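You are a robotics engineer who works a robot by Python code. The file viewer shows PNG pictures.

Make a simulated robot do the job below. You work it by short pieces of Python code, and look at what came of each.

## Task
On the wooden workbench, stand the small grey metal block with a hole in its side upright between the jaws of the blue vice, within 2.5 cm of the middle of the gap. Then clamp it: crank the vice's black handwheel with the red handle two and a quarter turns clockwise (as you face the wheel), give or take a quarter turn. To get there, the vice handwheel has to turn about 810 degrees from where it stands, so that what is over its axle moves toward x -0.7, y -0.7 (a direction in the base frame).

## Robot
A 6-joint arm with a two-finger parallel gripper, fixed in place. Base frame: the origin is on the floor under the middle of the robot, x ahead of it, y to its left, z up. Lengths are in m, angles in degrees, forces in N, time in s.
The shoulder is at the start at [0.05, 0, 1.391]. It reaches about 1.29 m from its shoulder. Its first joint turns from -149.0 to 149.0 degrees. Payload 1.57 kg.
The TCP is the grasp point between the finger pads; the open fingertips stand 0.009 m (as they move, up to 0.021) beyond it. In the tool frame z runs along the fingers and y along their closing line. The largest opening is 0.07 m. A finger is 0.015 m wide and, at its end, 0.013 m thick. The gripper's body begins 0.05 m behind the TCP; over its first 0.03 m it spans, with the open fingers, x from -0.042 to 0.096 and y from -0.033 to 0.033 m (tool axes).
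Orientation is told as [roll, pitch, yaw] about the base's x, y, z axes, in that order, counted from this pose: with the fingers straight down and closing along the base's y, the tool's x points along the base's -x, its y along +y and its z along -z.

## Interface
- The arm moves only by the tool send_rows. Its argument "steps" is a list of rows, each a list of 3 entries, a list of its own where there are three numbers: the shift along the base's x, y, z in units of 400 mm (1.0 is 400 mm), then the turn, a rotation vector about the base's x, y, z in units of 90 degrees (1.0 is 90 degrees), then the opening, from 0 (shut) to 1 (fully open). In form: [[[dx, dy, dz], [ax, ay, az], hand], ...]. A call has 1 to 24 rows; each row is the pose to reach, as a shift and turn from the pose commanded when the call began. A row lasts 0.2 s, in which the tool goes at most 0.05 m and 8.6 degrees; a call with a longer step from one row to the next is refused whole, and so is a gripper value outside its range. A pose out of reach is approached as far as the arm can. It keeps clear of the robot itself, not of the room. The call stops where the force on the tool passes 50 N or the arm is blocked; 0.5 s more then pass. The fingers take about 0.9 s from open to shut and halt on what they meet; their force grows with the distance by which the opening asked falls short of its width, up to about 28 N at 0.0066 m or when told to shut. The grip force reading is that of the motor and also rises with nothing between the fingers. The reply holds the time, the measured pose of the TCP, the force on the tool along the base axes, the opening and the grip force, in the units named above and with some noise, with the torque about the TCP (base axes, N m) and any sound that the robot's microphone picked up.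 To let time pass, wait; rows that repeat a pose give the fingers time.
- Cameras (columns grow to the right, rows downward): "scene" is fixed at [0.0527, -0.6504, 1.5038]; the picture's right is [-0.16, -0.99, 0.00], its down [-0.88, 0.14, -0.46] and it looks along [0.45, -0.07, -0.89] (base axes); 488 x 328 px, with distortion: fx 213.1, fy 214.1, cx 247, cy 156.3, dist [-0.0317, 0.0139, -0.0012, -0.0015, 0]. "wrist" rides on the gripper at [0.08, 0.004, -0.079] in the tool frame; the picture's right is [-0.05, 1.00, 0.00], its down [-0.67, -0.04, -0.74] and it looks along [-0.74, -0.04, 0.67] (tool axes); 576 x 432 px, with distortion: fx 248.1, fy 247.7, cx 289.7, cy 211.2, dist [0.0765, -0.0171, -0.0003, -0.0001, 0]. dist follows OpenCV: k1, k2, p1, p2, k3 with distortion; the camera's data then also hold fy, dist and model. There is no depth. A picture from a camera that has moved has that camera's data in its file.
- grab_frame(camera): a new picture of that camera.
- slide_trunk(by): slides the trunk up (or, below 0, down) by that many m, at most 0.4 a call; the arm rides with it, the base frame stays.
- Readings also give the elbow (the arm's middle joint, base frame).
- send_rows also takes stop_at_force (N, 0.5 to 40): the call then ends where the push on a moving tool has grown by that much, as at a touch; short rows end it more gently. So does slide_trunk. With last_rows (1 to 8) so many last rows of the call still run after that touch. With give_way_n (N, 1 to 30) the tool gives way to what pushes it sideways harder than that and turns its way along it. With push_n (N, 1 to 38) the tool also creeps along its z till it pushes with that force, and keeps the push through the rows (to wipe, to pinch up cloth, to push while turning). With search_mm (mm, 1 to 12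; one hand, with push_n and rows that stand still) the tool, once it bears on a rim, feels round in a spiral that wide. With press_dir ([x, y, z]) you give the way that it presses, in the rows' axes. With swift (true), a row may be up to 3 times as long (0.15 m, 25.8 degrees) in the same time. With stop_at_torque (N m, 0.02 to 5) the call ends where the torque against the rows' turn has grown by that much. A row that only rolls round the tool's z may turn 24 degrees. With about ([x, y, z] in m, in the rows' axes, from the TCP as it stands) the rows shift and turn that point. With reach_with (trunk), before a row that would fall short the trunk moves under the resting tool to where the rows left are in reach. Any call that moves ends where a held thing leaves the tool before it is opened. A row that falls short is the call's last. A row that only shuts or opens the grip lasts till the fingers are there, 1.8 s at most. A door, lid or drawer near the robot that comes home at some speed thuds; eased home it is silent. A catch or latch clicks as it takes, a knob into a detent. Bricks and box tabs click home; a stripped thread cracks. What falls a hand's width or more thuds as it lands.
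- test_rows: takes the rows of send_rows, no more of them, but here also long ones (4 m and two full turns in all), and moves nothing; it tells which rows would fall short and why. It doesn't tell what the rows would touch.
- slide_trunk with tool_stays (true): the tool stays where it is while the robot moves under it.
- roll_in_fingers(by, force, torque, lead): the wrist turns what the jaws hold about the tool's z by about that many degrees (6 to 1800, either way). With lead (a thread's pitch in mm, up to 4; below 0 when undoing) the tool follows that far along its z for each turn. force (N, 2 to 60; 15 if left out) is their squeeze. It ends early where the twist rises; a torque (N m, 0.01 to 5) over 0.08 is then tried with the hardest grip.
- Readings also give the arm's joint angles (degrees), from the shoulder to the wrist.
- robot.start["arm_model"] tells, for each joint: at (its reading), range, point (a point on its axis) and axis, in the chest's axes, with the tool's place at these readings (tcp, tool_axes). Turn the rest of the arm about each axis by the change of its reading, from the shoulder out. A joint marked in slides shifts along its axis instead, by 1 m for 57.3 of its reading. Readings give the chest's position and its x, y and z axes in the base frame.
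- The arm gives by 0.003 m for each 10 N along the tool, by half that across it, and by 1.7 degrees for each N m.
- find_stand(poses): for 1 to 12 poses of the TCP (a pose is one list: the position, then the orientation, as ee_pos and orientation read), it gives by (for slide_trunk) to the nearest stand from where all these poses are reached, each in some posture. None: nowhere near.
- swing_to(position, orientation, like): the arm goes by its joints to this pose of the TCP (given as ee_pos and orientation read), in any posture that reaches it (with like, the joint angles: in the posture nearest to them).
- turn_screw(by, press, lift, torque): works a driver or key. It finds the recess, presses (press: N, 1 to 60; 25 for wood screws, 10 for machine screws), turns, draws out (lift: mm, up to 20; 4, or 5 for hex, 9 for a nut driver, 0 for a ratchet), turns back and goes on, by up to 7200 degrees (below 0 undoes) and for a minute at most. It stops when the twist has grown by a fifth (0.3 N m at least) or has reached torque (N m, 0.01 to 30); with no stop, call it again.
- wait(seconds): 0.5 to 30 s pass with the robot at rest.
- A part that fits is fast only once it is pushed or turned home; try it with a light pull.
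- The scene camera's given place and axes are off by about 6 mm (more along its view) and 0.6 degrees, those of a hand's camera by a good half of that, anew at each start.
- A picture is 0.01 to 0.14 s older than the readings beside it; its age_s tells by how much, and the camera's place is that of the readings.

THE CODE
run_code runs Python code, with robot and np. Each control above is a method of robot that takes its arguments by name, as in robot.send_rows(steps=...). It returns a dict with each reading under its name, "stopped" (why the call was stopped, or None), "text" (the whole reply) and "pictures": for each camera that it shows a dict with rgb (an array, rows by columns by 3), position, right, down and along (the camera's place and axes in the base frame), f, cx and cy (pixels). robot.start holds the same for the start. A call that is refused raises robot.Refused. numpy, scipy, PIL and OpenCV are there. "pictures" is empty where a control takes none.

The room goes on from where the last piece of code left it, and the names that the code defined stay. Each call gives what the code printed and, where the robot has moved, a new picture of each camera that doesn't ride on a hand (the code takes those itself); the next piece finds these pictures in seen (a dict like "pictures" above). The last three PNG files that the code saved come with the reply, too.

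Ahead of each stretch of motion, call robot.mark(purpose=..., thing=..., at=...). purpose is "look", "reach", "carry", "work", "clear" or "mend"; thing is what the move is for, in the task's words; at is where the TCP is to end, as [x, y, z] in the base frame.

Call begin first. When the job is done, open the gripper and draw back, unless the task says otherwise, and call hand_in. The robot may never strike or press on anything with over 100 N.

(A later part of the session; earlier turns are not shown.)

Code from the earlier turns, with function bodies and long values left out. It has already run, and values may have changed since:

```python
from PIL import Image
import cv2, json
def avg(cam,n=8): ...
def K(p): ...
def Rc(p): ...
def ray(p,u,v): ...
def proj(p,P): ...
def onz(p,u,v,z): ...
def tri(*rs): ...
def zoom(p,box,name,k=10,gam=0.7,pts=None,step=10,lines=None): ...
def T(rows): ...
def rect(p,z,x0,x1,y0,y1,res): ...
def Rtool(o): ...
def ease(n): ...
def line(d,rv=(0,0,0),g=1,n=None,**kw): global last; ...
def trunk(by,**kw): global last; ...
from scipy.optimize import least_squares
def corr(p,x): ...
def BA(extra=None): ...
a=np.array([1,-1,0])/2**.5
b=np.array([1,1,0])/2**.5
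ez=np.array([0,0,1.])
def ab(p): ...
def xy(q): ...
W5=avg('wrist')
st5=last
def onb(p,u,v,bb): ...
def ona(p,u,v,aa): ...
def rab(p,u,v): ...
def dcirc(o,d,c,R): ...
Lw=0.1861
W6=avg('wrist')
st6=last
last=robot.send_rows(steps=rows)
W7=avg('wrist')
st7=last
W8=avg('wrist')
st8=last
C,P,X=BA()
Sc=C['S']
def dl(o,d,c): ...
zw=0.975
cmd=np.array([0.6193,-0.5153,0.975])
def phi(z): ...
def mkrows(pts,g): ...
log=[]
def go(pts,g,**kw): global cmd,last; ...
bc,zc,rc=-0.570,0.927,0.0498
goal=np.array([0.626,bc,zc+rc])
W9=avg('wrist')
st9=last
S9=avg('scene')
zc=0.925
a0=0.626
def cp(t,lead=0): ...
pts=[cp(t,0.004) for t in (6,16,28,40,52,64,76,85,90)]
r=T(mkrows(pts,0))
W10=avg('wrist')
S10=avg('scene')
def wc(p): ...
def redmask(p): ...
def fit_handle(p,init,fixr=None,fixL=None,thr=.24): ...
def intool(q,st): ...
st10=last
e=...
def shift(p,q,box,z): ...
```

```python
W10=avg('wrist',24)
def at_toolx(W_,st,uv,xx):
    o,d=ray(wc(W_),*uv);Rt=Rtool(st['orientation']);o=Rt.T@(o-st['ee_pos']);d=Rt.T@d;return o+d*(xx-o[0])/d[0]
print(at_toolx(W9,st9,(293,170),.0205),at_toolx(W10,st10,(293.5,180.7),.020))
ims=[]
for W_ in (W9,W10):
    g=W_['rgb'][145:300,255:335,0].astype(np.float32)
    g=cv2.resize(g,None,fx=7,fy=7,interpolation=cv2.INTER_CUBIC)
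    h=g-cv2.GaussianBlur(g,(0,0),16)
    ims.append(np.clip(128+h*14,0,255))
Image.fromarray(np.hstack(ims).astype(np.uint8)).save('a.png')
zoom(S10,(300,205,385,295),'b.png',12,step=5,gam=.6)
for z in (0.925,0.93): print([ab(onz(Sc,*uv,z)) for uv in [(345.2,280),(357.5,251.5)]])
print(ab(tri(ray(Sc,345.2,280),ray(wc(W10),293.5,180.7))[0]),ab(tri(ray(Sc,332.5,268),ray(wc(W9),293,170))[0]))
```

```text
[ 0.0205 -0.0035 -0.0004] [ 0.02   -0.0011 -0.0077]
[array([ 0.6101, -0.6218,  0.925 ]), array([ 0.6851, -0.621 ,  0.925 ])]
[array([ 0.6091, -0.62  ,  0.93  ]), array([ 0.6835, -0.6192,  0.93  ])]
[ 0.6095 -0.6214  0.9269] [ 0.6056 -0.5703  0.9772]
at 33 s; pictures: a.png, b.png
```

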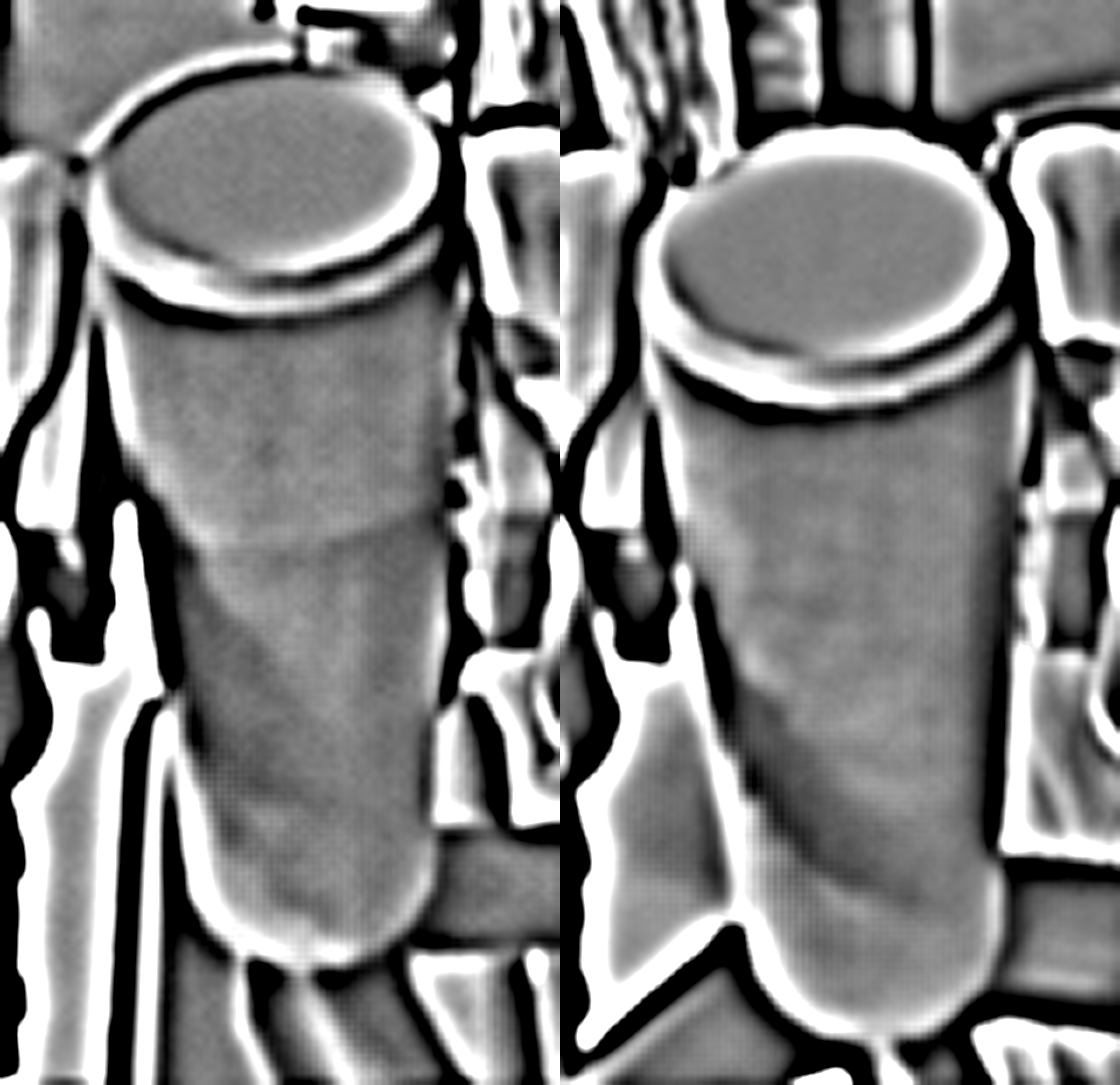

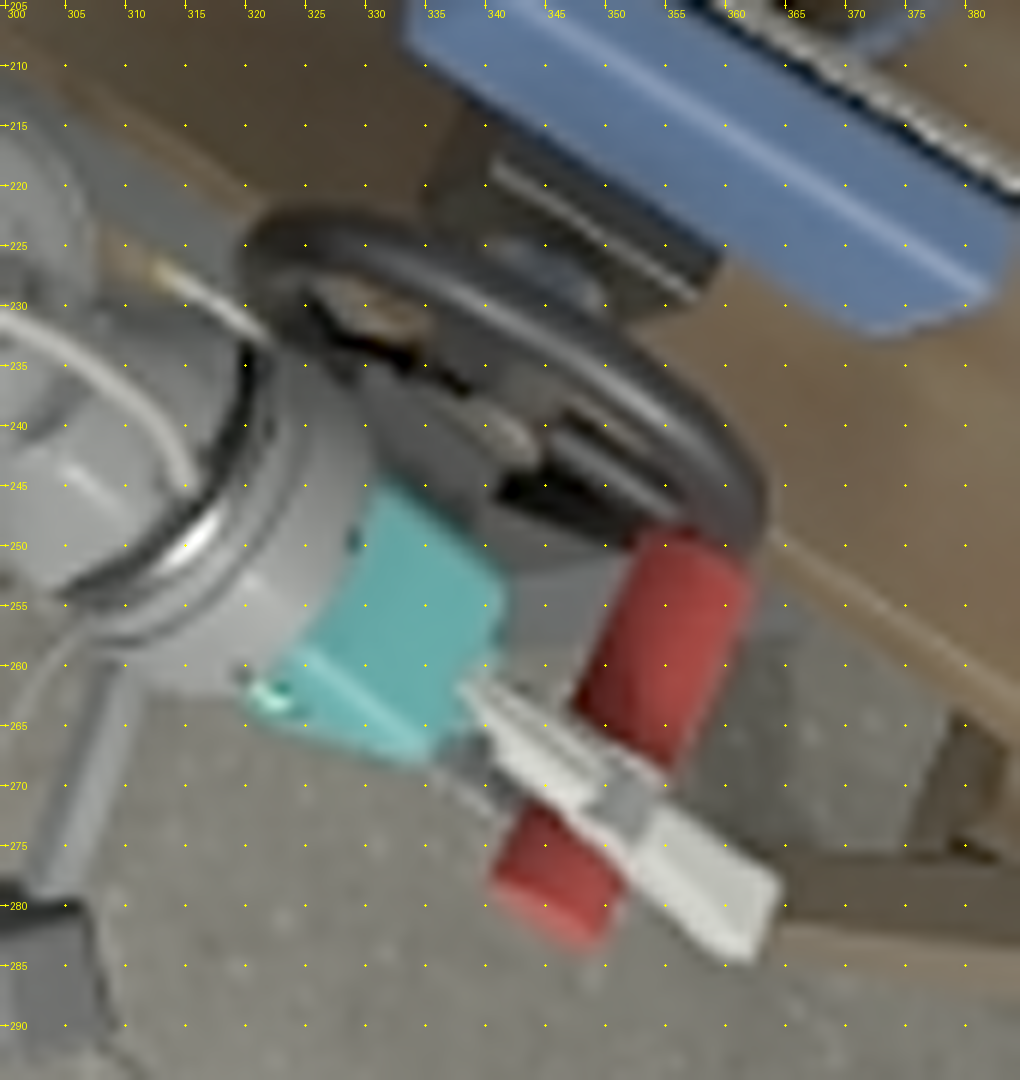

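```python
from scipy.optimize import minimize
def sim(N,mu,tw,t0,t1,s0,off,Kk=1800,step=2):
    th_=np.radians(t0);s=s0;Fn=0;out=[];ph0=np.radians(phi(cp(t0)[2]))
    for t in np.arange(t0+step,t1+.1,step):
        c=cp(t);ph=np.radians(phi(c[2]));zt=np.array([-np.cos(ph),-np.sin(ph)]);n=np.array([-np.sin(ph),np.cos(ph)])
        pc=c[1:]+off(t)*zt;dph=ph-ph0;ph0=ph
        def D(x):
            t_=th_+x[0]/1000/rc;return np.array([bc-rc*np.sin(t_),zc+rc*np.cos(t_)])-(s+x[1]/1000)*zt-pc
        ab_=lambda v:np.sqrt(v*v+1e-10)
        def E(x):
            d=D(x);dt=x[0]/1000/rc;w=(dt-dph)*.011;ds=x[1]/1000
            return 1000*(.5*Kk*d@d+tw*ab_(dt*rc)/rc+mu*max(N+Fn/2,0)*ab_(ds+w)+mu*max(N-Fn/2,0)*ab_(ds-w))
        x=minimize(E,[step*.87,0],method='Nelder-Mead',options=dict(xatol=1e-3,fatol=1e-4)).x
        F=Kk*D(x);th_+=x[0]/1000/rc;s+=x[1]/1000;Fn=F@n;out.append((t,np.degrees(th_),s*1000,F@zt,Fn))
    return np.array(out)
np.set_printoptions(precision=4,suppress=True,linewidth=150)
for N,mu,tw in ((28,1,.1),(28,.7,.1),(14,1,.1),(14,1.3,.15)):
    print(N,mu,tw,sim(N,mu,tw,0,90,0,lambda t:0)[-1].round(1))
for N,mu,tw in ((28,1,.1),(14,1,.1),(10,1,.1),(10,1,.25),(7,1.3,.15)):
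    o=sim(N,mu,tw,90,630,-.0075,lambda t:.005)
    print(N,mu,tw,'s',o[:,2].min().round(1),o[:,2].max().round(1),'Fmax',np.hypot(o[:,3],o[:,4]).max().round(1),'lag',(o[:,0]-o[:,1]).max().round(1))
```

```text
28 1 0.1 [ 90.   75.5 -11.2  11.4  20.9]
28 0.7 0.1 [ 90.   76.9 -11.3  12.6  18.9]
14 1 0.1 [ 90.   78.9 -11.7  14.7  16.2]
14 1.3 0.15 [ 90.   77.8 -11.7  14.1  17.7]
28 1 0.1 s -19.1 15.7 Fmax 41.6 lag 23.6
14 1 0.1 s -20.5 14.0 Fmax 33.8 lag 18.1
10 1 0.1 s -22.6 13.1 Fmax 31.2 lag 16.8
10 1 0.25 s -23.3 14.1 Fmax 35.0 lag 20.9
7 1.3 0.15 s -23.2 13.1 Fmax 33.0 lag 18.0
at 33 s; pictures: none, as the robot has not moved
```

```python
outs=[]
for W_,uv,aa in ((W8,(292.2,115.4),.6055),(W9,(293,170),.6055),(W10,(293.5,180.7),.6075)):
    p=wc(W_);h=ona(p,*uv,aa);print(h)
    L_,A_=np.meshgrid(np.linspace(.002,.072,700),np.radians(np.linspace(-70,80,300)),indexing='ij')
    Q=np.stack([h[0]+L_,h[1]+.0107*np.cos(A_),h[2]+.0107*np.sin(A_)],-1).reshape(-1,3)
    uv_=proj(p,Q[:,:1]*a+Q[:,1:2]*b+Q[:,2:]*ez).reshape(700,300,2).astype(np.float32)
    g=cv2.remap(p['rgb'][...,0].astype(np.float32),uv_[...,0],uv_[...,1],cv2.INTER_CUBIC)
    g=np.log(g);g=g-np.median(g,0)[None];g=g-cv2.GaussianBlur(g,(0,0),30)
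    outs.append(np.clip(128+g*2200,0,255));outs.append(np.zeros((700,10)))
Image.fromarray(np.hstack(outs).astype(np.uint8)).save('a.png')
```

```text
[ 0.6055 -0.5703  0.9768]
[ 0.6055 -0.5695  0.9772]
[ 0.6075 -0.6197  0.9274]
at 33 s; pictures: a.png
```

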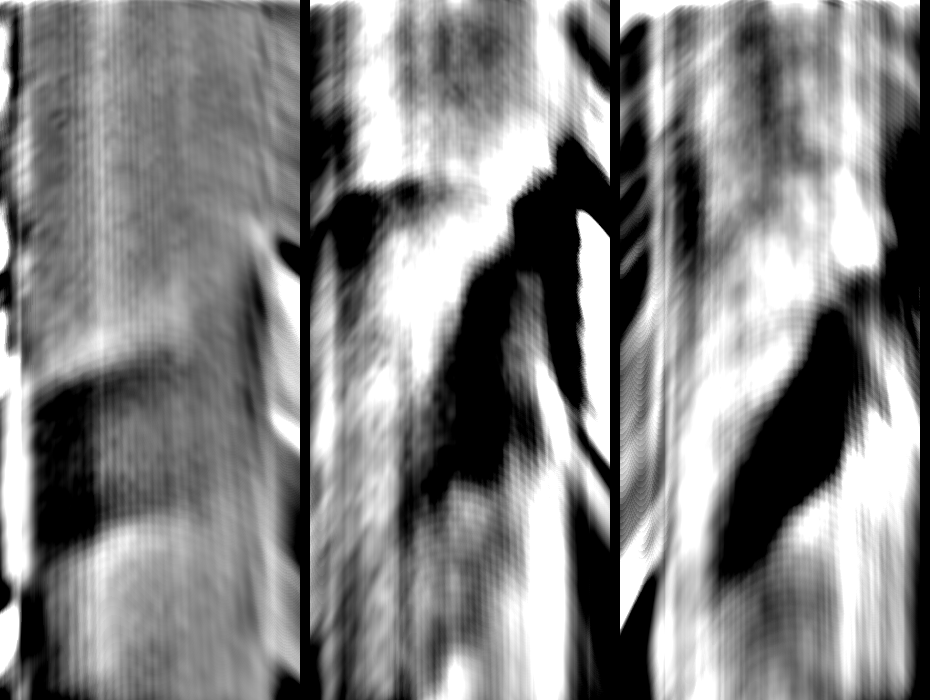

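```python
lead=0.008
def tp(t,off,dn=0):
    c=cp(t,lead);ph=np.radians(phi(c[2]));return c+off*np.array([0,-np.cos(ph),-np.sin(ph)])+dn*np.array([0,-np.sin(ph),np.cos(ph)])
def seat(W_):
    m=redmask(W_)[:,280:308]>.2;v=np.where(m.sum(1)>8)[0];return v[v>100].min(),v[v<330].max()
go([tp(t,.007) for t in (97,109,121,132,140)],0)
W11=avg('wrist');S11=avg('scene');st11=last
print(seat(W9),seat(W10),seat(W11))
zoom(W11,(130,60,480,380),'a.png',3,step=20)
print('jaw',shift(S9,S11,(366,212,392,236),1.0))
```

```text
time: 34.4
ee_pos: [0.0127, -0.8775, 0.8815]
orientation: [-60.6, 0.1, -45.4]
wrist_force: [-6.8, -6.9, 1.6]
ft_torque: [0.15, -0.25, -0.08]
finger_gap: 0.0224
gripper_force: 26.5
joint angles: [84.2, 0.0, 8.4, 8.1, -54.1, -56.9, -21.8]
elbow: [0.1192, -0.6643, 0.9756]
joints allow a turn about the tool's z of: [190.0, -150.0]
trunk travel left (down, up): [-0.469, 0.501]
chest position: [0.0004, -0.0004, 0.9737]
chest axes: [[1.0, 0.0, 0.0005], [0.0, 1.0, 0.0005], [-0.0005, -0.0005, 1.0]]
cmd [ 0.6291 -0.6082  0.8835] is [ 0.6295 -0.6115  0.8815] F [ 0.0707 -9.6874  1.6   ] M [ 0.2828 -0.0707 -0.08  ]
(np.int64(154), np.int64(283)) (np.int64(162), np.int64(294)) (np.int64(172), np.int64(299))
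jaw [ 0.0038 -0.0007  0.    ]
at 34 s; pictures: scene, a.png
```

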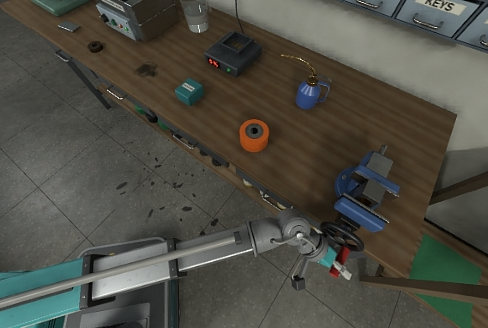

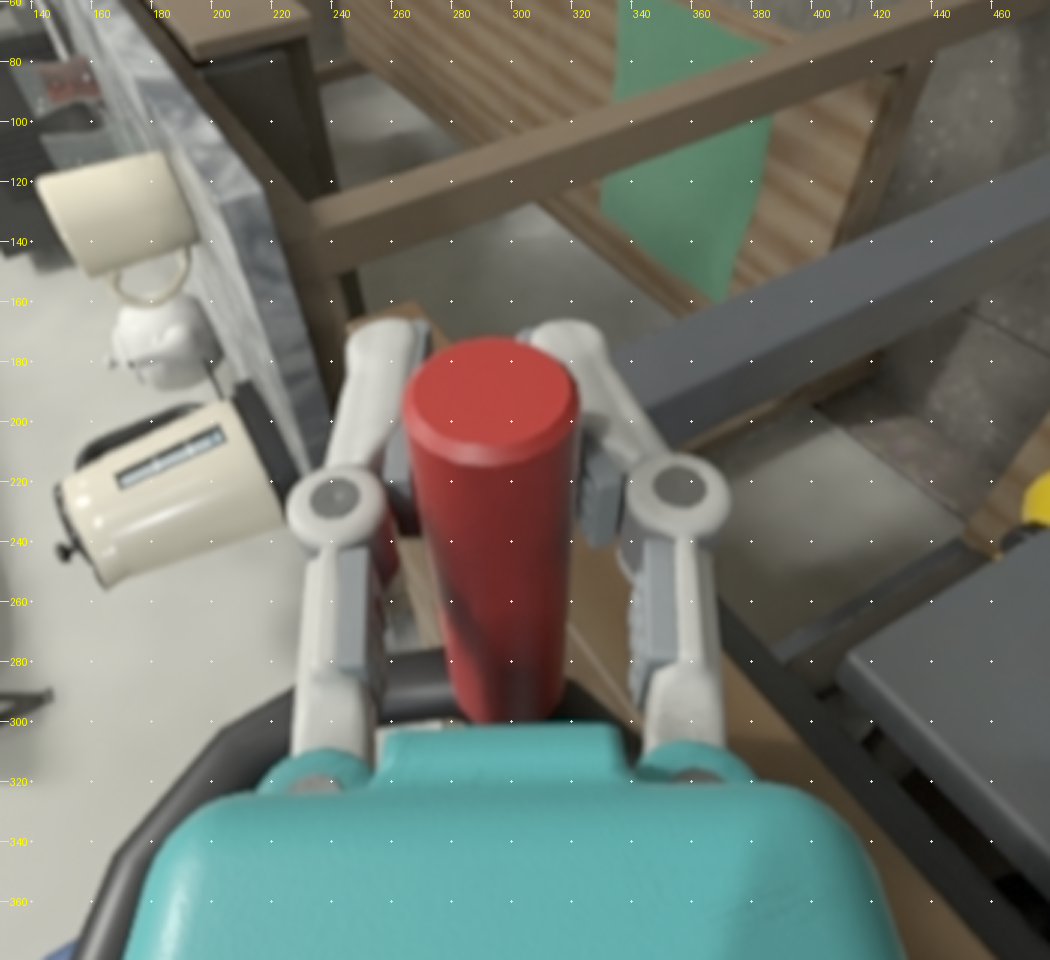

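```python
import itertools,time
zc=0.926
def path(t,w):
    # w: (...,5) lead deg, radial const, sin2, cos2 (mm), offset along tool z (mm)
    tt=np.radians(t+w[...,0]);ph=np.arcsin((zw-zc-rc*np.cos(np.radians(t)))/Lw);ps=np.radians(t)-ph
    r=rc*1000+w[...,1]+w[...,2]*np.sin(2*ps)+w[...,3]*np.cos(2*ps)
    return np.stack([-r*np.sin(tt)-w[...,4]*np.cos(ph),r*np.cos(tt)-w[...,4]*np.sin(ph)],-1)
sg3=np.array(list(itertools.product((-1,1),repeat=3)),float)
def simv(w,N,mu,tw,Kt,Kn,err,t0,t1,th0,s0,step=3):
    n_=len(N);R=rc*1000;u=np.full(n_,np.radians(th0)*R);s=np.full(n_,float(s0));Fn=np.zeros(n_);out=[];ph0=None;rho=11/R
    G=np.array([[1,0],[rho,1],[-rho,1.]])
    for t in np.arange(t0,t1+.1,step):
        pc=path(t,w)+err;ph=np.arcsin((zw-zc-pc[:,1]/1000)/Lw);dph=ph-ph0 if ph0 is not None else 0*ph;ph0=ph
        zt=np.stack([-np.cos(ph),-np.sin(ph)],1);nn=np.stack([-np.sin(ph),np.cos(ph)],1)
        def dd():
            h=np.stack([-R*np.sin(u/R),R*np.cos(u/R)],1)-pc;return np.stack([(h*zt).sum(1)-s,(h*nn).sum(1)],1)
        d0=dd();ps=u/R-ph;J=np.zeros((n_,2,2));J[:,0,0]=np.cos(ps);J[:,1,0]=-np.sin(ps);J[:,0,1]=-1
        Kk=np.stack([Kt,Kn],1);H=np.einsum('nki,nk,nkj->nij',J,Kk,J)+np.diag([.3,.05]);g=np.einsum('nki,nk->ni',J,Kk*d0)
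        Ne=np.maximum(N,np.abs(Fn)/2);c=np.stack([tw/rc,mu*(Ne+Fn/2),mu*(Ne-Fn/2)],1);h_=np.stack([0*dph,11*dph,-11*dph],1)
        Hi=np.linalg.inv(H);xf=-np.einsum('nij,nsj->nsi',Hi,g[:,None]+(c[:,None]*sg3)@G);cand=[xf]
        for k in range(3):
            v=Hi@G[k];cand.append(xf-((xf@G[k]-h_[:,k:k+1])/(v@G[k])[:,None])[...,None]*v[:,None])
        for i,j in ((0,1),(0,2),(1,2)): cand.append((h_[:,[i,j]]@np.linalg.inv(G[[i,j]]).T)[:,None])
        x=np.concatenate(cand,1);E=.5*((x@H)*x).sum(2)+(x*g[:,None]).sum(2)+(np.abs(x@G.T-h_[:,None])*c[:,None]).sum(2)
        x=x[np.arange(n_),E.argmin(1)];u=u+x[:,0];s=s+x[:,1];F=Kk*dd();Fn=F[:,1]
        out.append(np.stack([t+0*u,np.degrees(u/R),s,F[:,0],Fn],1))
    return np.array(out)
cases=np.array([(N,mu,tw,2.2,4,eb,ez_) for N in (5,10) for mu in (.7,1,1.4) for tw in (.12,.3) for eb,ez_ in ((0,1.2),(0,-1.2))])
Ws=np.array([(5,r0,A*np.sin(np.radians(2*p)),A*np.cos(np.radians(2*p)),0) for r0 in (-2,0,2) for A in (0,3,5,7) for p in ((-30,-15,0,15,30) if A else (0,))],float)
t_=time.time()
w=np.repeat(Ws,len(cases),0);cc=np.tile(cases,(len(Ws),1))
o=simv(w,*cc[:,:5].T,cc[:,5:],140,810,137,-5).reshape(-1,len(Ws),len(cases),5)[10:]
print(time.time()-t_)
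for i,ww in enumerate(Ws):
    F=np.hypot(o[:,i,:,3],o[:,i,:,4])
    print(ww.round(1),'s',o[:,i,:,2].min().round(0),o[:,i,:,2].max().round(0),'mean range',np.ptp(o[:,i,:,2],axis=0).mean().round(0),'Fmax',F.max().round(0),F.max(0).mean().round(0))
```

```text
1.2212390899658203
[ 5. -2.  0.  0.  0.] s -47.0 39.0 mean range 45.0 Fmax 150.0 71.0
[ 5.  -2.  -2.6  1.5  0. ] s -21.0 20.0 mean range 28.0 Fmax 70.0 59.0
[ 5.  -2.  -1.5  2.6  0. ] s -20.0 20.0 mean range 25.0 Fmax 64.0 60.0
[ 5. -2.  0.  3.  0.] s -22.0 22.0 mean range 28.0 Fmax 68.0 64.0
[ 5.  -2.   1.5  2.6  0. ] s -25.0 26.0 mean range 38.0 Fmax 74.0 69.0
[ 5.  -2.   2.6  1.5  0. ] s -38.0 36.0 mean range 48.0 Fmax 114.0 73.0
[ 5.  -2.  -4.3  2.5  0. ] s -22.0 21.0 mean range 22.0 Fmax 54.0 49.0
[ 5.  -2.  -2.5  4.3  0. ] s -21.0 19.0 mean range 23.0 Fmax 57.0 41.0
[ 5. -2.  0.  5.  0.] s -18.0 19.0 mean range 21.0 Fmax 63.0 43.0
[ 5.  -2.   2.5  4.3  0. ] s -23.0 23.0 mean range 27.0 Fmax 70.0 61.0
[ 5.  -2.   4.3  2.5  0. ] s -29.0 31.0 mean range 45.0 Fmax 85.0 72.0
[ 5.  -2.  -6.1  3.5  0. ] s -25.0 23.0 mean range 31.0 Fmax 57.0 35.0
[ 5.  -2.  -3.5  6.1  0. ] s -21.0 19.0 mean range 31.0 Fmax 51.0 33.0
[ 5. -2.  0.  7.  0.] s -17.0 17.0 mean range 25.0 Fmax 54.0 36.0
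[ 5.  -2.   3.5  6.1  0. ] s -26.0 23.0 mean range 21.0 Fmax 79.0 39.0
[ 5.  -2.   6.1  3.5  0. ] s -29.0 30.0 mean range 39.0 Fmax 84.0 72.0
[5. 0. 0. 0. 0.] s -22.0 22.0 mean range 34.0 Fmax 58.0 52.0
[ 5.   0.  -2.6  1.5  0. ] s -22.0 22.0 mean range 23.0 Fmax 44.0 38.0
[ 5.   0.  -1.5  2.6  0. ] s -22.0 21.0 mean range 25.0 Fmax 50.0 38.0
[5. 0. 0. 3. 0.] s -20.0 19.0 mean range 23.0 Fmax 54.0 40.0
[5.  0.  1.5 2.6 0. ] s -20.0 20.0 mean range 23.0 Fmax 54.0 46.0
[5.  0.  2.6 1.5 0. ] s -26.0 25.0 mean range 32.0 Fmax 66.0 57.0
[ 5.   0.  -4.3  2.5  0. ] s -26.0 22.0 mean range 35.0 Fmax 53.0 36.0
[ 5.   0.  -2.5  4.3  0. ] s -23.0 21.0 mean range 34.0 Fmax 45.0 39.0
[5. 0. 0. 5. 0.] s -20.0 19.0 mean range 29.0 Fmax 48.0 41.0
[5.  0.  2.5 4.3 0. ] s -24.0 21.0 mean range 24.0 Fmax 66.0 41.0
[5.  0.  4.3 2.5 0. ] s -24.0 25.0 mean range 29.0 Fmax 62.0 52.0
[ 5.   0.  -6.1  3.5  0. ] s -27.0 22.0 mean range 38.0 Fmax 44.0 36.0
[ 5.   0.  -3.5  6.1  0. ] s -23.0 22.0 mean range 36.0 Fmax 46.0 42.0
[5. 0. 0. 7. 0.] s -20.0 19.0 mean range 30.0 Fmax 49.0 45.0
[5.  0.  3.5 6.1 0. ] s -18.0 15.0 mean range 23.0 Fmax 50.0 44.0
[5.  0.  6.1 3.5 0. ] s -30.0 29.0 mean range 24.0 Fmax 76.0 43.0
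[5. 2. 0. 0. 0.] s -20.0 20.0 mean range 24.0 Fmax 45.0 38.0
[ 5.   2.  -2.6  1.5  0. ] s -25.0 25.0 mean range 38.0 Fmax 49.0 41.0
[ 5.   2.  -1.5  2.6  0. ] s -24.0 23.0 mean range 37.0 Fmax 52.0 44.0
[5. 2. 0. 3. 0.] s -23.0 21.0 mean range 34.0 Fmax 53.0 46.0
[5.  2.  1.5 2.6 0. ] s -21.0 20.0 mean range 30.0 Fmax 53.0 45.0
[5.  2.  2.6 1.5 0. ] s -24.0 24.0 mean range 25.0 Fmax 56.0 43.0
[ 5.   2.  -4.3  2.5  0. ] s -25.0 25.0 mean range 42.0 Fmax 46.0 42.0
[ 5.   2.  -2.5  4.3  0. ] s -25.0 24.0 mean range 41.0 Fmax 53.0 49.0
[5. 2. 0. 5. 0.] s -23.0 22.0 mean range 36.0 Fmax 56.0 51.0
[5.  2.  2.5 4.3 0. ] s -20.0 19.0 mean range 29.0 Fmax 55.0 49.0
[5.  2.  4.3 2.5 0. ] s -26.0 21.0 mean range 25.0 Fmax 60.0 45.0
[ 5.   2.  -6.1  3.5  0. ] s -26.0 24.0 mean range 43.0 Fmax 47.0 43.0
[ 5.   2.  -3.5  6.1  0. ] s -25.0 24.0 mean range 41.0 Fmax 54.0 51.0
[5. 2. 0. 7. 0.] s -23.0 21.0 mean range 35.0 Fmax 58.0 54.0
[5.  2.  3.5 6.1 0. ] s -20.0 18.0 mean range 29.0 Fmax 58.0 53.0
[5.  2.  6.1 3.5 0. ] s -24.0 20.0 mean range 25.0 Fmax 53.0 48.0
at 34 s; pictures: none, as the robot has not moved
```

```python
zoom(W10,(205,155,385,330),'a.png',7,gam=.9)
zoom(W7,(160,160,440,335),'b.png',5,gam=.9)
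zoom(W11,(205,155,385,330),'c.png',7,gam=.9)
```

```text
at 34 s; pictures: a.png, b.png, c.png
```

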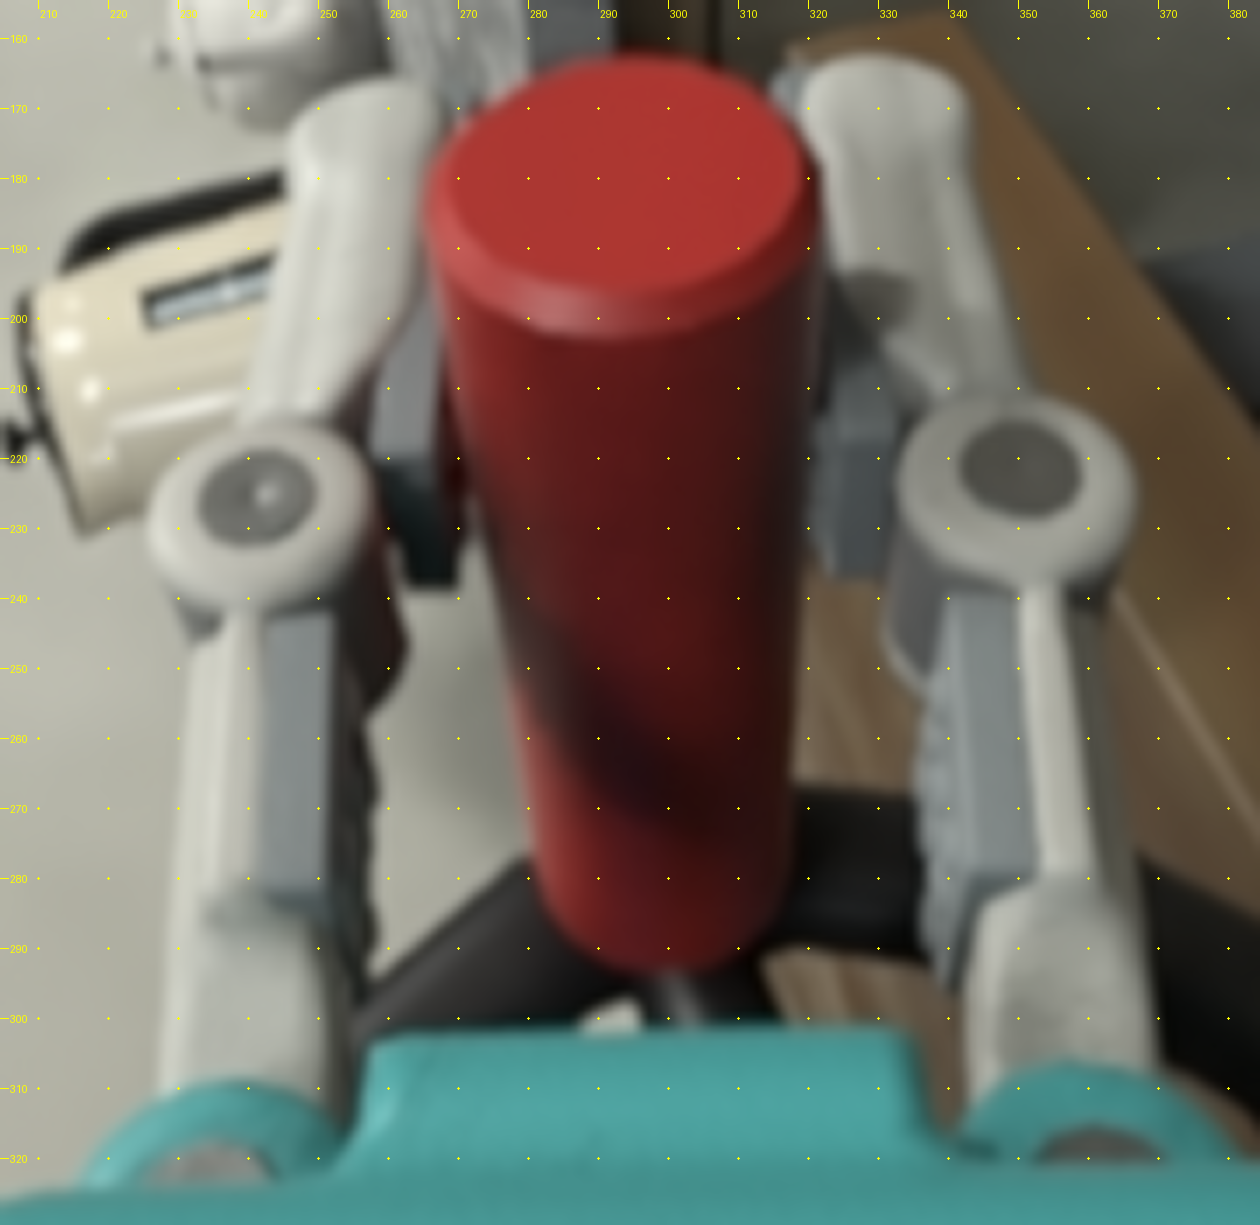

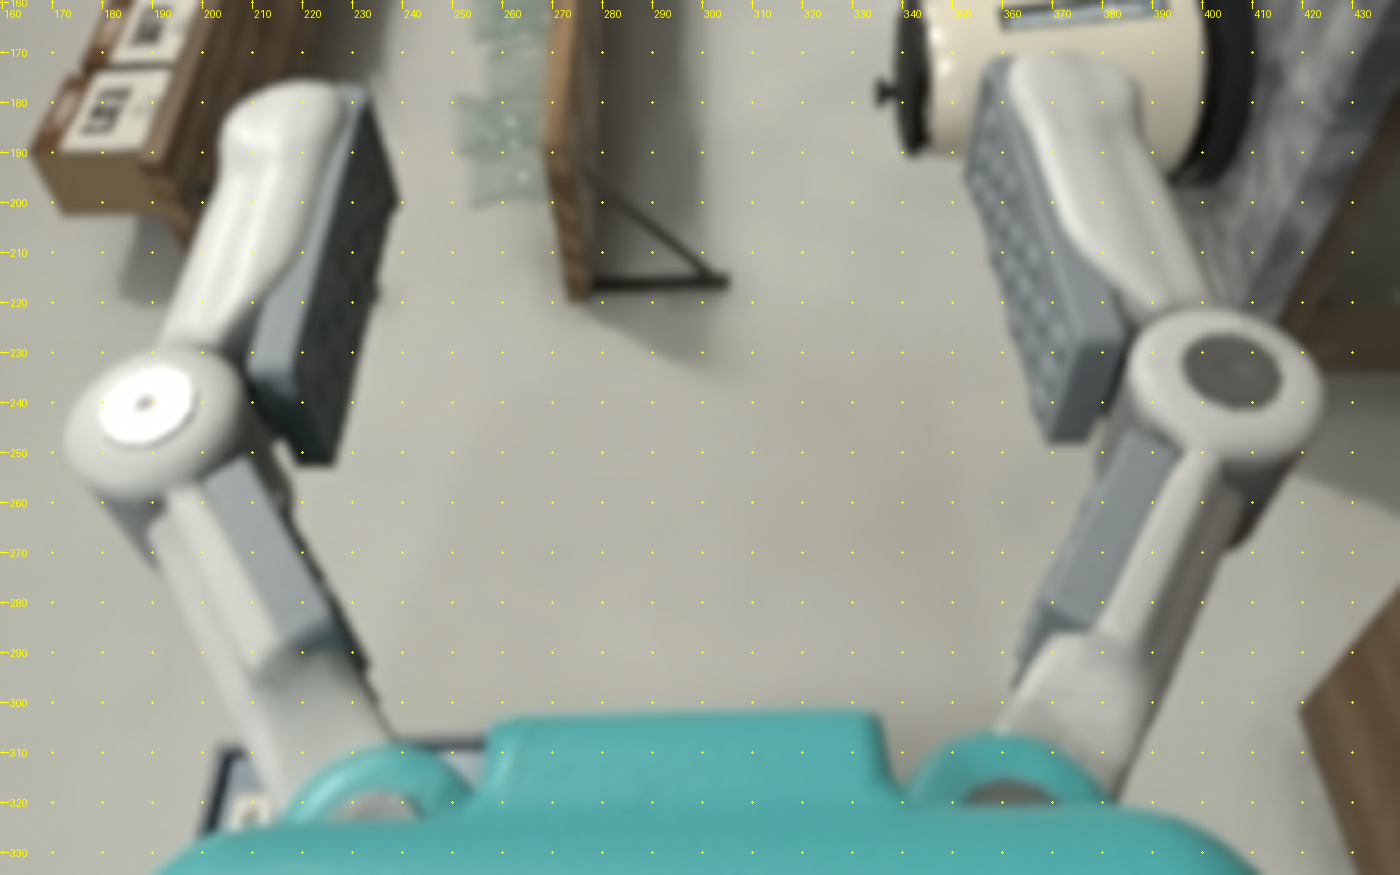

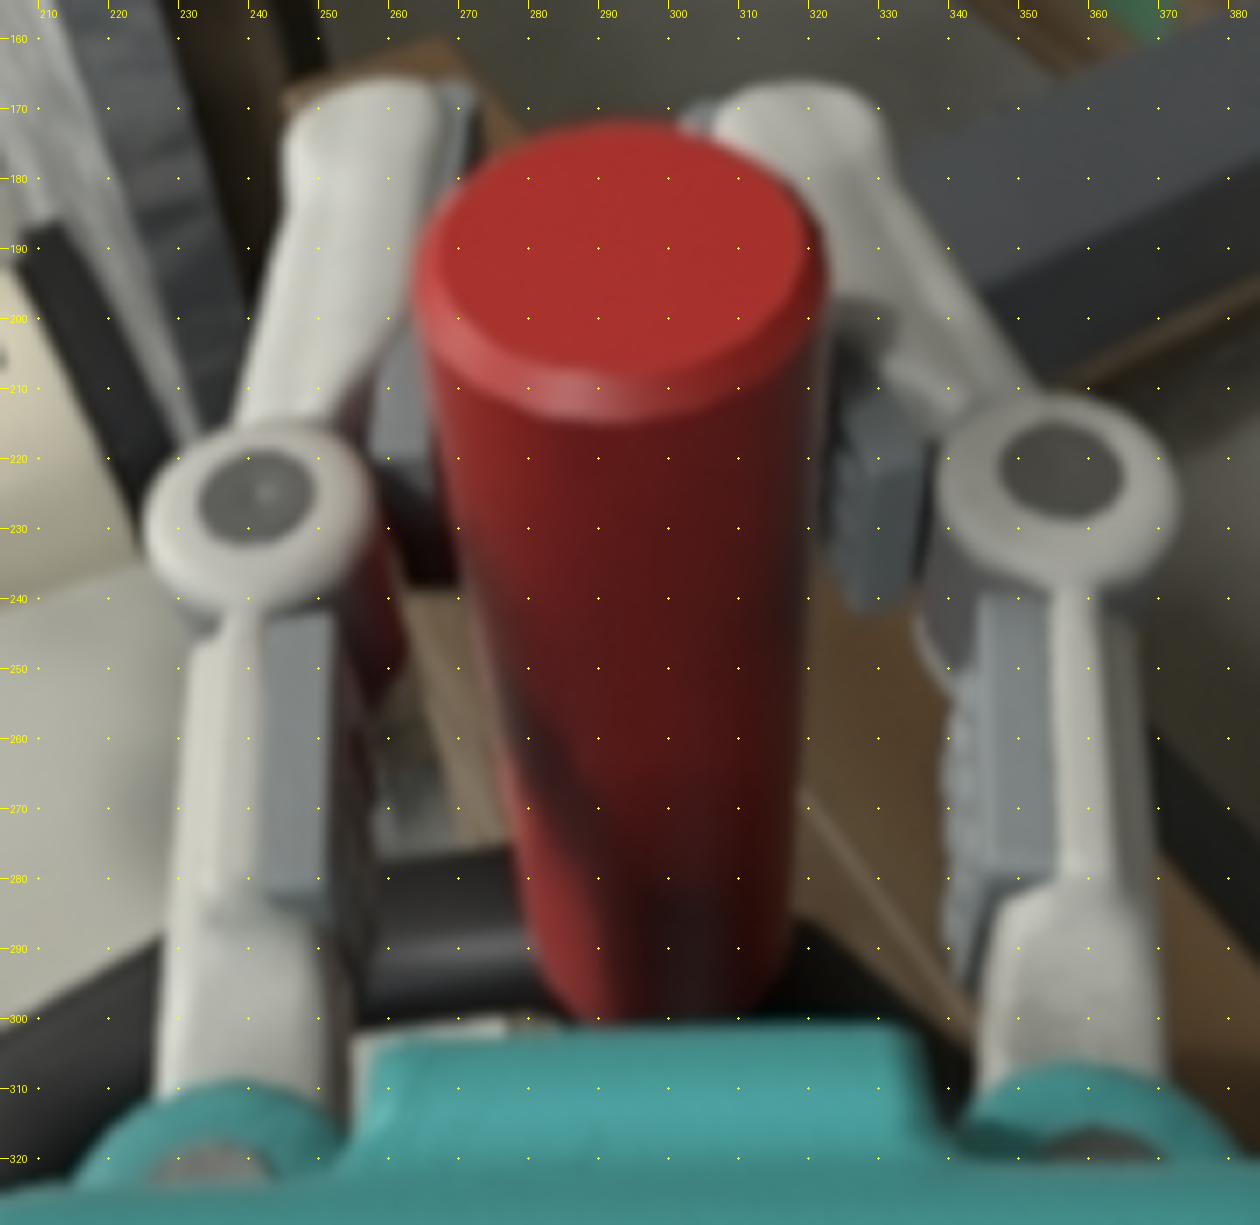

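```python
for nm,W_,st,L in (('gap20',W10,st10,[('pad rear L',(265.5,220),.007),('pad rear R',(323,217),.007),('pad rear far L',(270,238.5),-.007),('pad rear far R',(323,237),-.007),('tip',(316,164),.007),('knuckle L',(241,225.6),.009),('knuckle R',(350.3,221.5),.009),('knuckle in L',(258,225),.008),('knuckle in R',(333,223),.008),
   ('prox L1',(252,242),.006),('prox L2',(250.5,281),.006),('prox R1',(340,240),.006),('prox R2',(343,279.5),.006),('palm far',(296,301.5),-.01),('palm near',(296,301.5),.01),('palm near',(296,301.5),.015),('piv L',(234,325),.015),('piv R',(362,322),.015)]),
   ('gap57',W7,st7,[('pad rear L',(217.5,234),.007),('pad rear R',(374,228.5),.007),('knuckle L',(189,240.3),.009),('knuckle R',(406,233.7),.009),('prox L2',(225,284),.006),('prox R2',(367.5,280.5),.006)]),
   ('gap70',W6,st6,[('knuckle L',(167,254.8),.009),('knuckle R',(431.3,246.7),.009)]),('gap44',W5,st5,[('knuckle L',(209,232.7),.009),('knuckle R',(384.2,227),.009)])):
    for n_,uv,xx in L: print(nm,n_,(at_toolx(W_,st,uv,xx)*1000).round(1))
print((at_toolx(W11,st11,(293,191.5),.0205)*1000).round(1))
```

```text
gap20 pad rear L [  7.  -13.1 -16. ]
gap20 pad rear R [  7.   10.1 -15.5]
gap20 pad rear far L [ -7.  -12.9 -15.3]
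gap20 pad rear far R [ -7.   10.7 -15.4]
gap20 tip [ 7.   9.7 18.4]
gap20 knuckle L [  9.  -22.1 -20. ]
gap20 knuckle R [  9.   19.9 -19.9]
gap20 knuckle in L [  8.  -15.7 -19.3]
gap20 knuckle in R [  8.   13.5 -19.6]
gap20 prox L1 [  6.  -17.7 -25.8]
gap20 prox L2 [  6.  -16.6 -41.6]
gap20 prox R1 [  6.   15.4 -26.2]
gap20 prox R2 [  6.   14.2 -41.9]
gap20 palm far [-10.   -1.9 -42.5]
gap20 palm near [ 10.   -1.3 -50.4]
gap20 palm near [ 15.   -1.2 -52.4]
gap20 piv L [ 15.  -17.6 -58.1]
gap20 piv R [ 15.   15.7 -57.9]
gap57 pad rear L [  7.  -32.8 -20.5]
gap57 pad rear R [  7.   26.6 -20.3]
gap57 knuckle L [  9.  -41.9 -24.4]
gap57 knuckle R [  9.   36.3 -24.5]
gap57 prox L2 [  6.  -26.6 -40.5]
gap57 prox R2 [  6.   20.2 -40.5]
gap70 knuckle L [  9.  -45.8 -31.7]
gap70 knuckle R [  9.   44.5 -31.8]
gap44 knuckle L [  9.  -33.4 -23.7]
gap44 knuckle R [  9.   30.2 -23.9]
[ 20.5  -2.6 -12.1]
at 34 s; pictures: none, as the robot has not moved
```

```python
lead=0.010
def cage(t,off=None):
    h=cp(t,lead)
    if off is None:
        ps=np.radians(t)-np.arcsin((zw-h[2])/(Lw-.0315))
        off=.0315+.0065*np.clip(1.6*np.cos(ps-np.radians(20)),-1,1)
    ph=np.arcsin((zw-h[2])/(Lw-off));return h+off*np.array([0,-np.cos(ph),-np.sin(ph)])
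h=ona(wc(W11),293,191.5,.6055+.0038);print(h,np.degrees(np.arctan2(bc-h[1],h[2]-.9272)))
goal=cage(140,.031);print(goal)
robot.mark(purpose='reach',thing="red handle of the vice's handwheel",at=list(xy(goal)))
go([cmd.copy()]+[cmd+(goal-cmd)*s for s in ease(3)]+[goal],[.42,.42,.42,.42,.18])
W12=avg('wrist');S12=avg('scene');st12=last
zoom(W12,(130,60,480,380),'a.png',3,step=20)
zoom(S12,(240,150,420,310),'b.png',6)
```

```text
[ 0.6093 -0.6023  0.8896] 139.30342125016568
[ 0.6299 -0.6277  0.8704]
time: 37.1
ee_pos: [0.0001, -0.8897, 0.8692]
orientation: [-56.0, -0.1, -45.3]
wrist_force: [-0.5, -0.2, 0.4]
ft_torque: [0.01, 0.01, 0.0]
finger_gap: 0.0121
gripper_force: 0.0
joint angles: [85.6, 0.0, 8.8, 8.6, -48.7, -57.5, -25.2]
elbow: [0.1027, -0.6841, 0.9734]
joints allow a turn about the tool's z of: [190.0, -140.0]
trunk travel left (down, up): [-0.468, 0.502]
chest position: [0.0008, -0.0, 0.9738]
chest axes: [[1.0, 0.0, 0.0001], [0.0, 1.0, 0.0001], [-0.0001, -0.0001, 1.0]]
cmd [ 0.6299 -0.6277  0.8704] is [ 0.6292 -0.629   0.8692] F [-0.2121 -0.495   0.4   ] M [-0.      0.0141  0.    ]
at 37 s; pictures: scene, a.png, b.png
```

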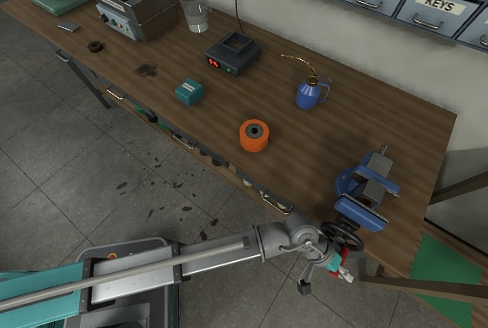

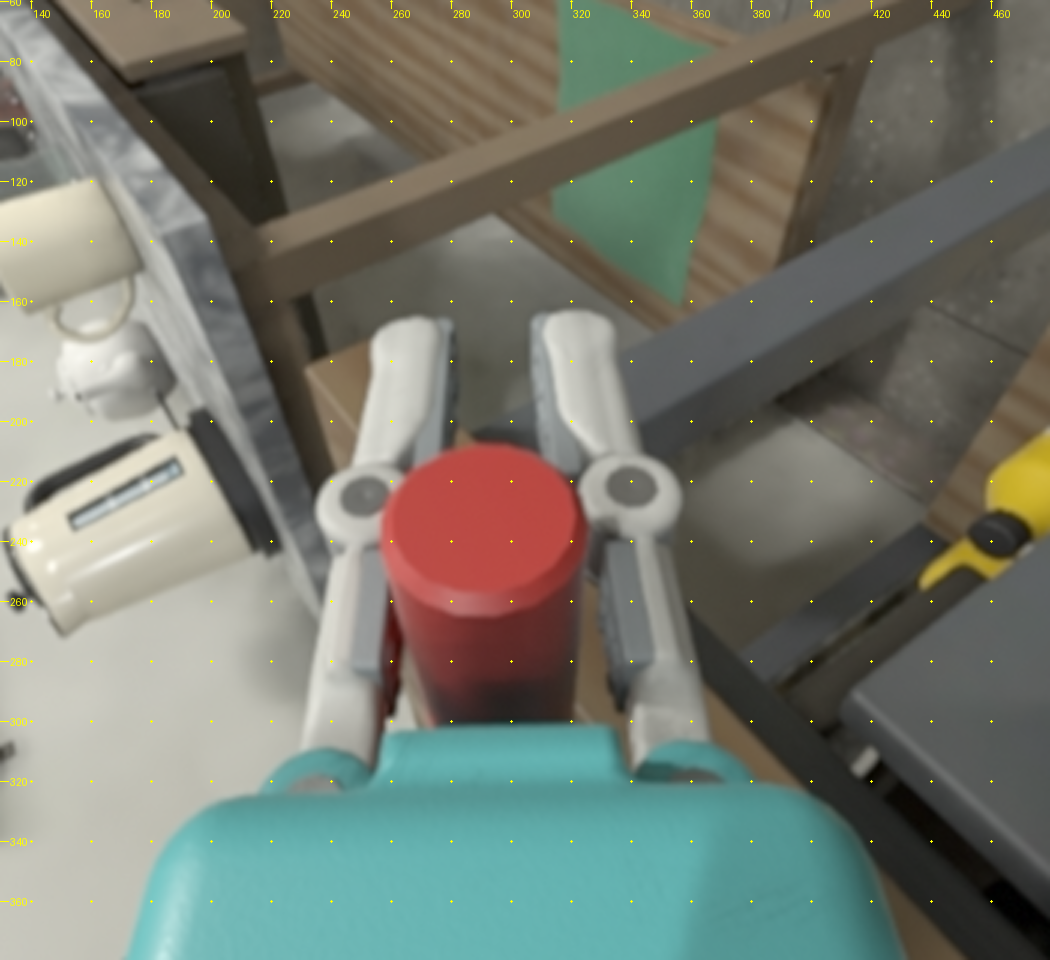

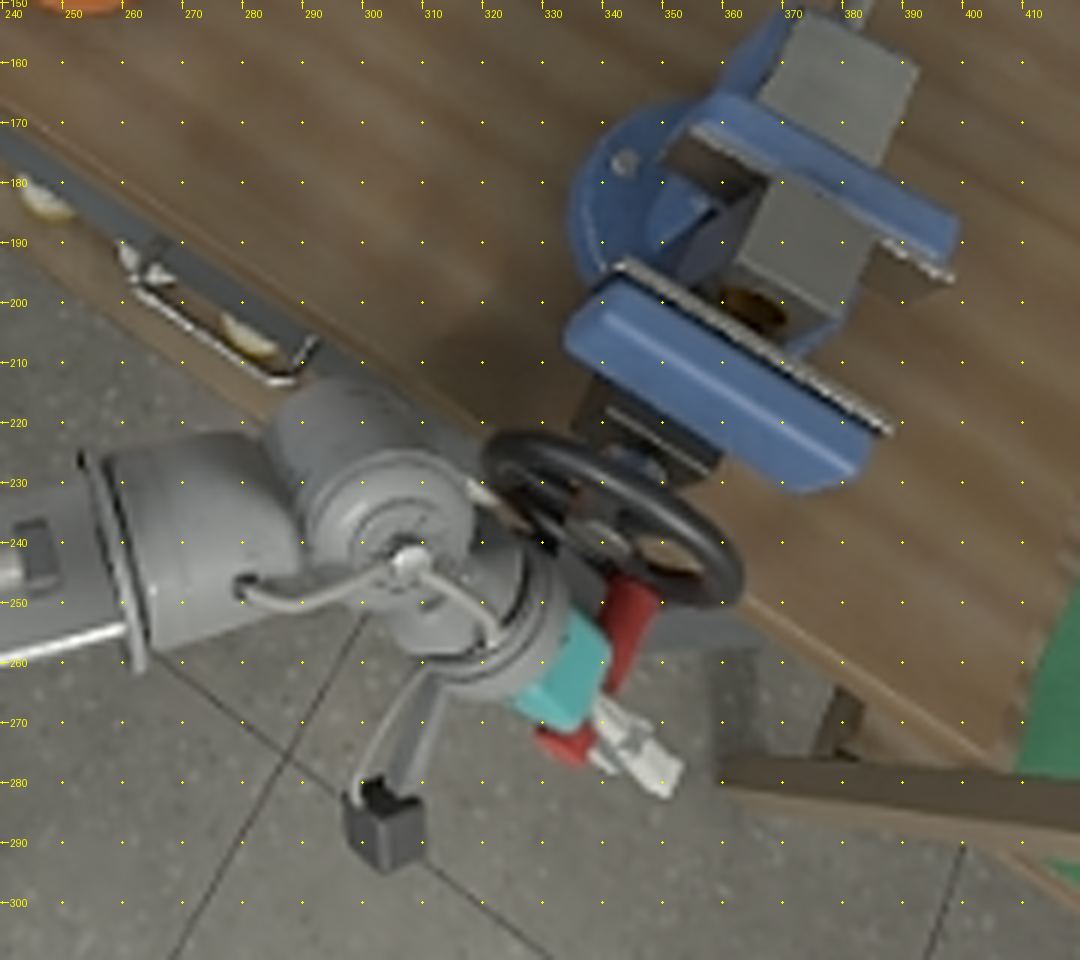

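```python
robot.mark(purpose='work',thing="vice's handwheel",at=list(xy(cage(810))))
ts=[147]+list(np.arange(159,445,15))+[452]
pts=[cage(t) for t in ts];print(len(pts))
r=T(mkrows(pts,.18))
if 'every row' in r['text']: go(pts,.18)
W13=avg('wrist');S13=avg('scene');st13=last
zoom(W13,(130,60,480,380),'a.png',3,step=20)
zoom(S13,(270,130,420,300),'b.png',7)
```

```text
22
every row is in reach
time: 41.8
ee_pos: [-0.0127, -0.9139, 0.9097]
orientation: [-70.2, 0.2, -45.0]
wrist_force: [-1.3, -2.1, 4.6]
ft_torque: [0.09, -0.13, -0.02]
finger_gap: 0.0129
gripper_force: 0.9
joint angles: [85.6, 0.0, 9.1, 8.9, -64.5, -52.3, -16.4]
elbow: [0.1019, -0.6898, 0.9737]
joints allow a turn about the tool's z of: [180.0, -150.0]
trunk travel left (down, up): [-0.468, 0.502]
chest position: [0.0007, 0.0001, 0.9738]
chest axes: [[1.0, 0.0, 0.0002], [0.0, 1.0, -0.0002], [-0.0002, 0.0002, 1.0]]
cmd [ 0.6386 -0.6553  0.9113] is [ 0.6372 -0.6552  0.9097] F [ 0.5657 -2.4042  4.6   ] M [ 0.1556 -0.0283 -0.02  ]
at 42 s; pictures: scene, a.png, b.png
```

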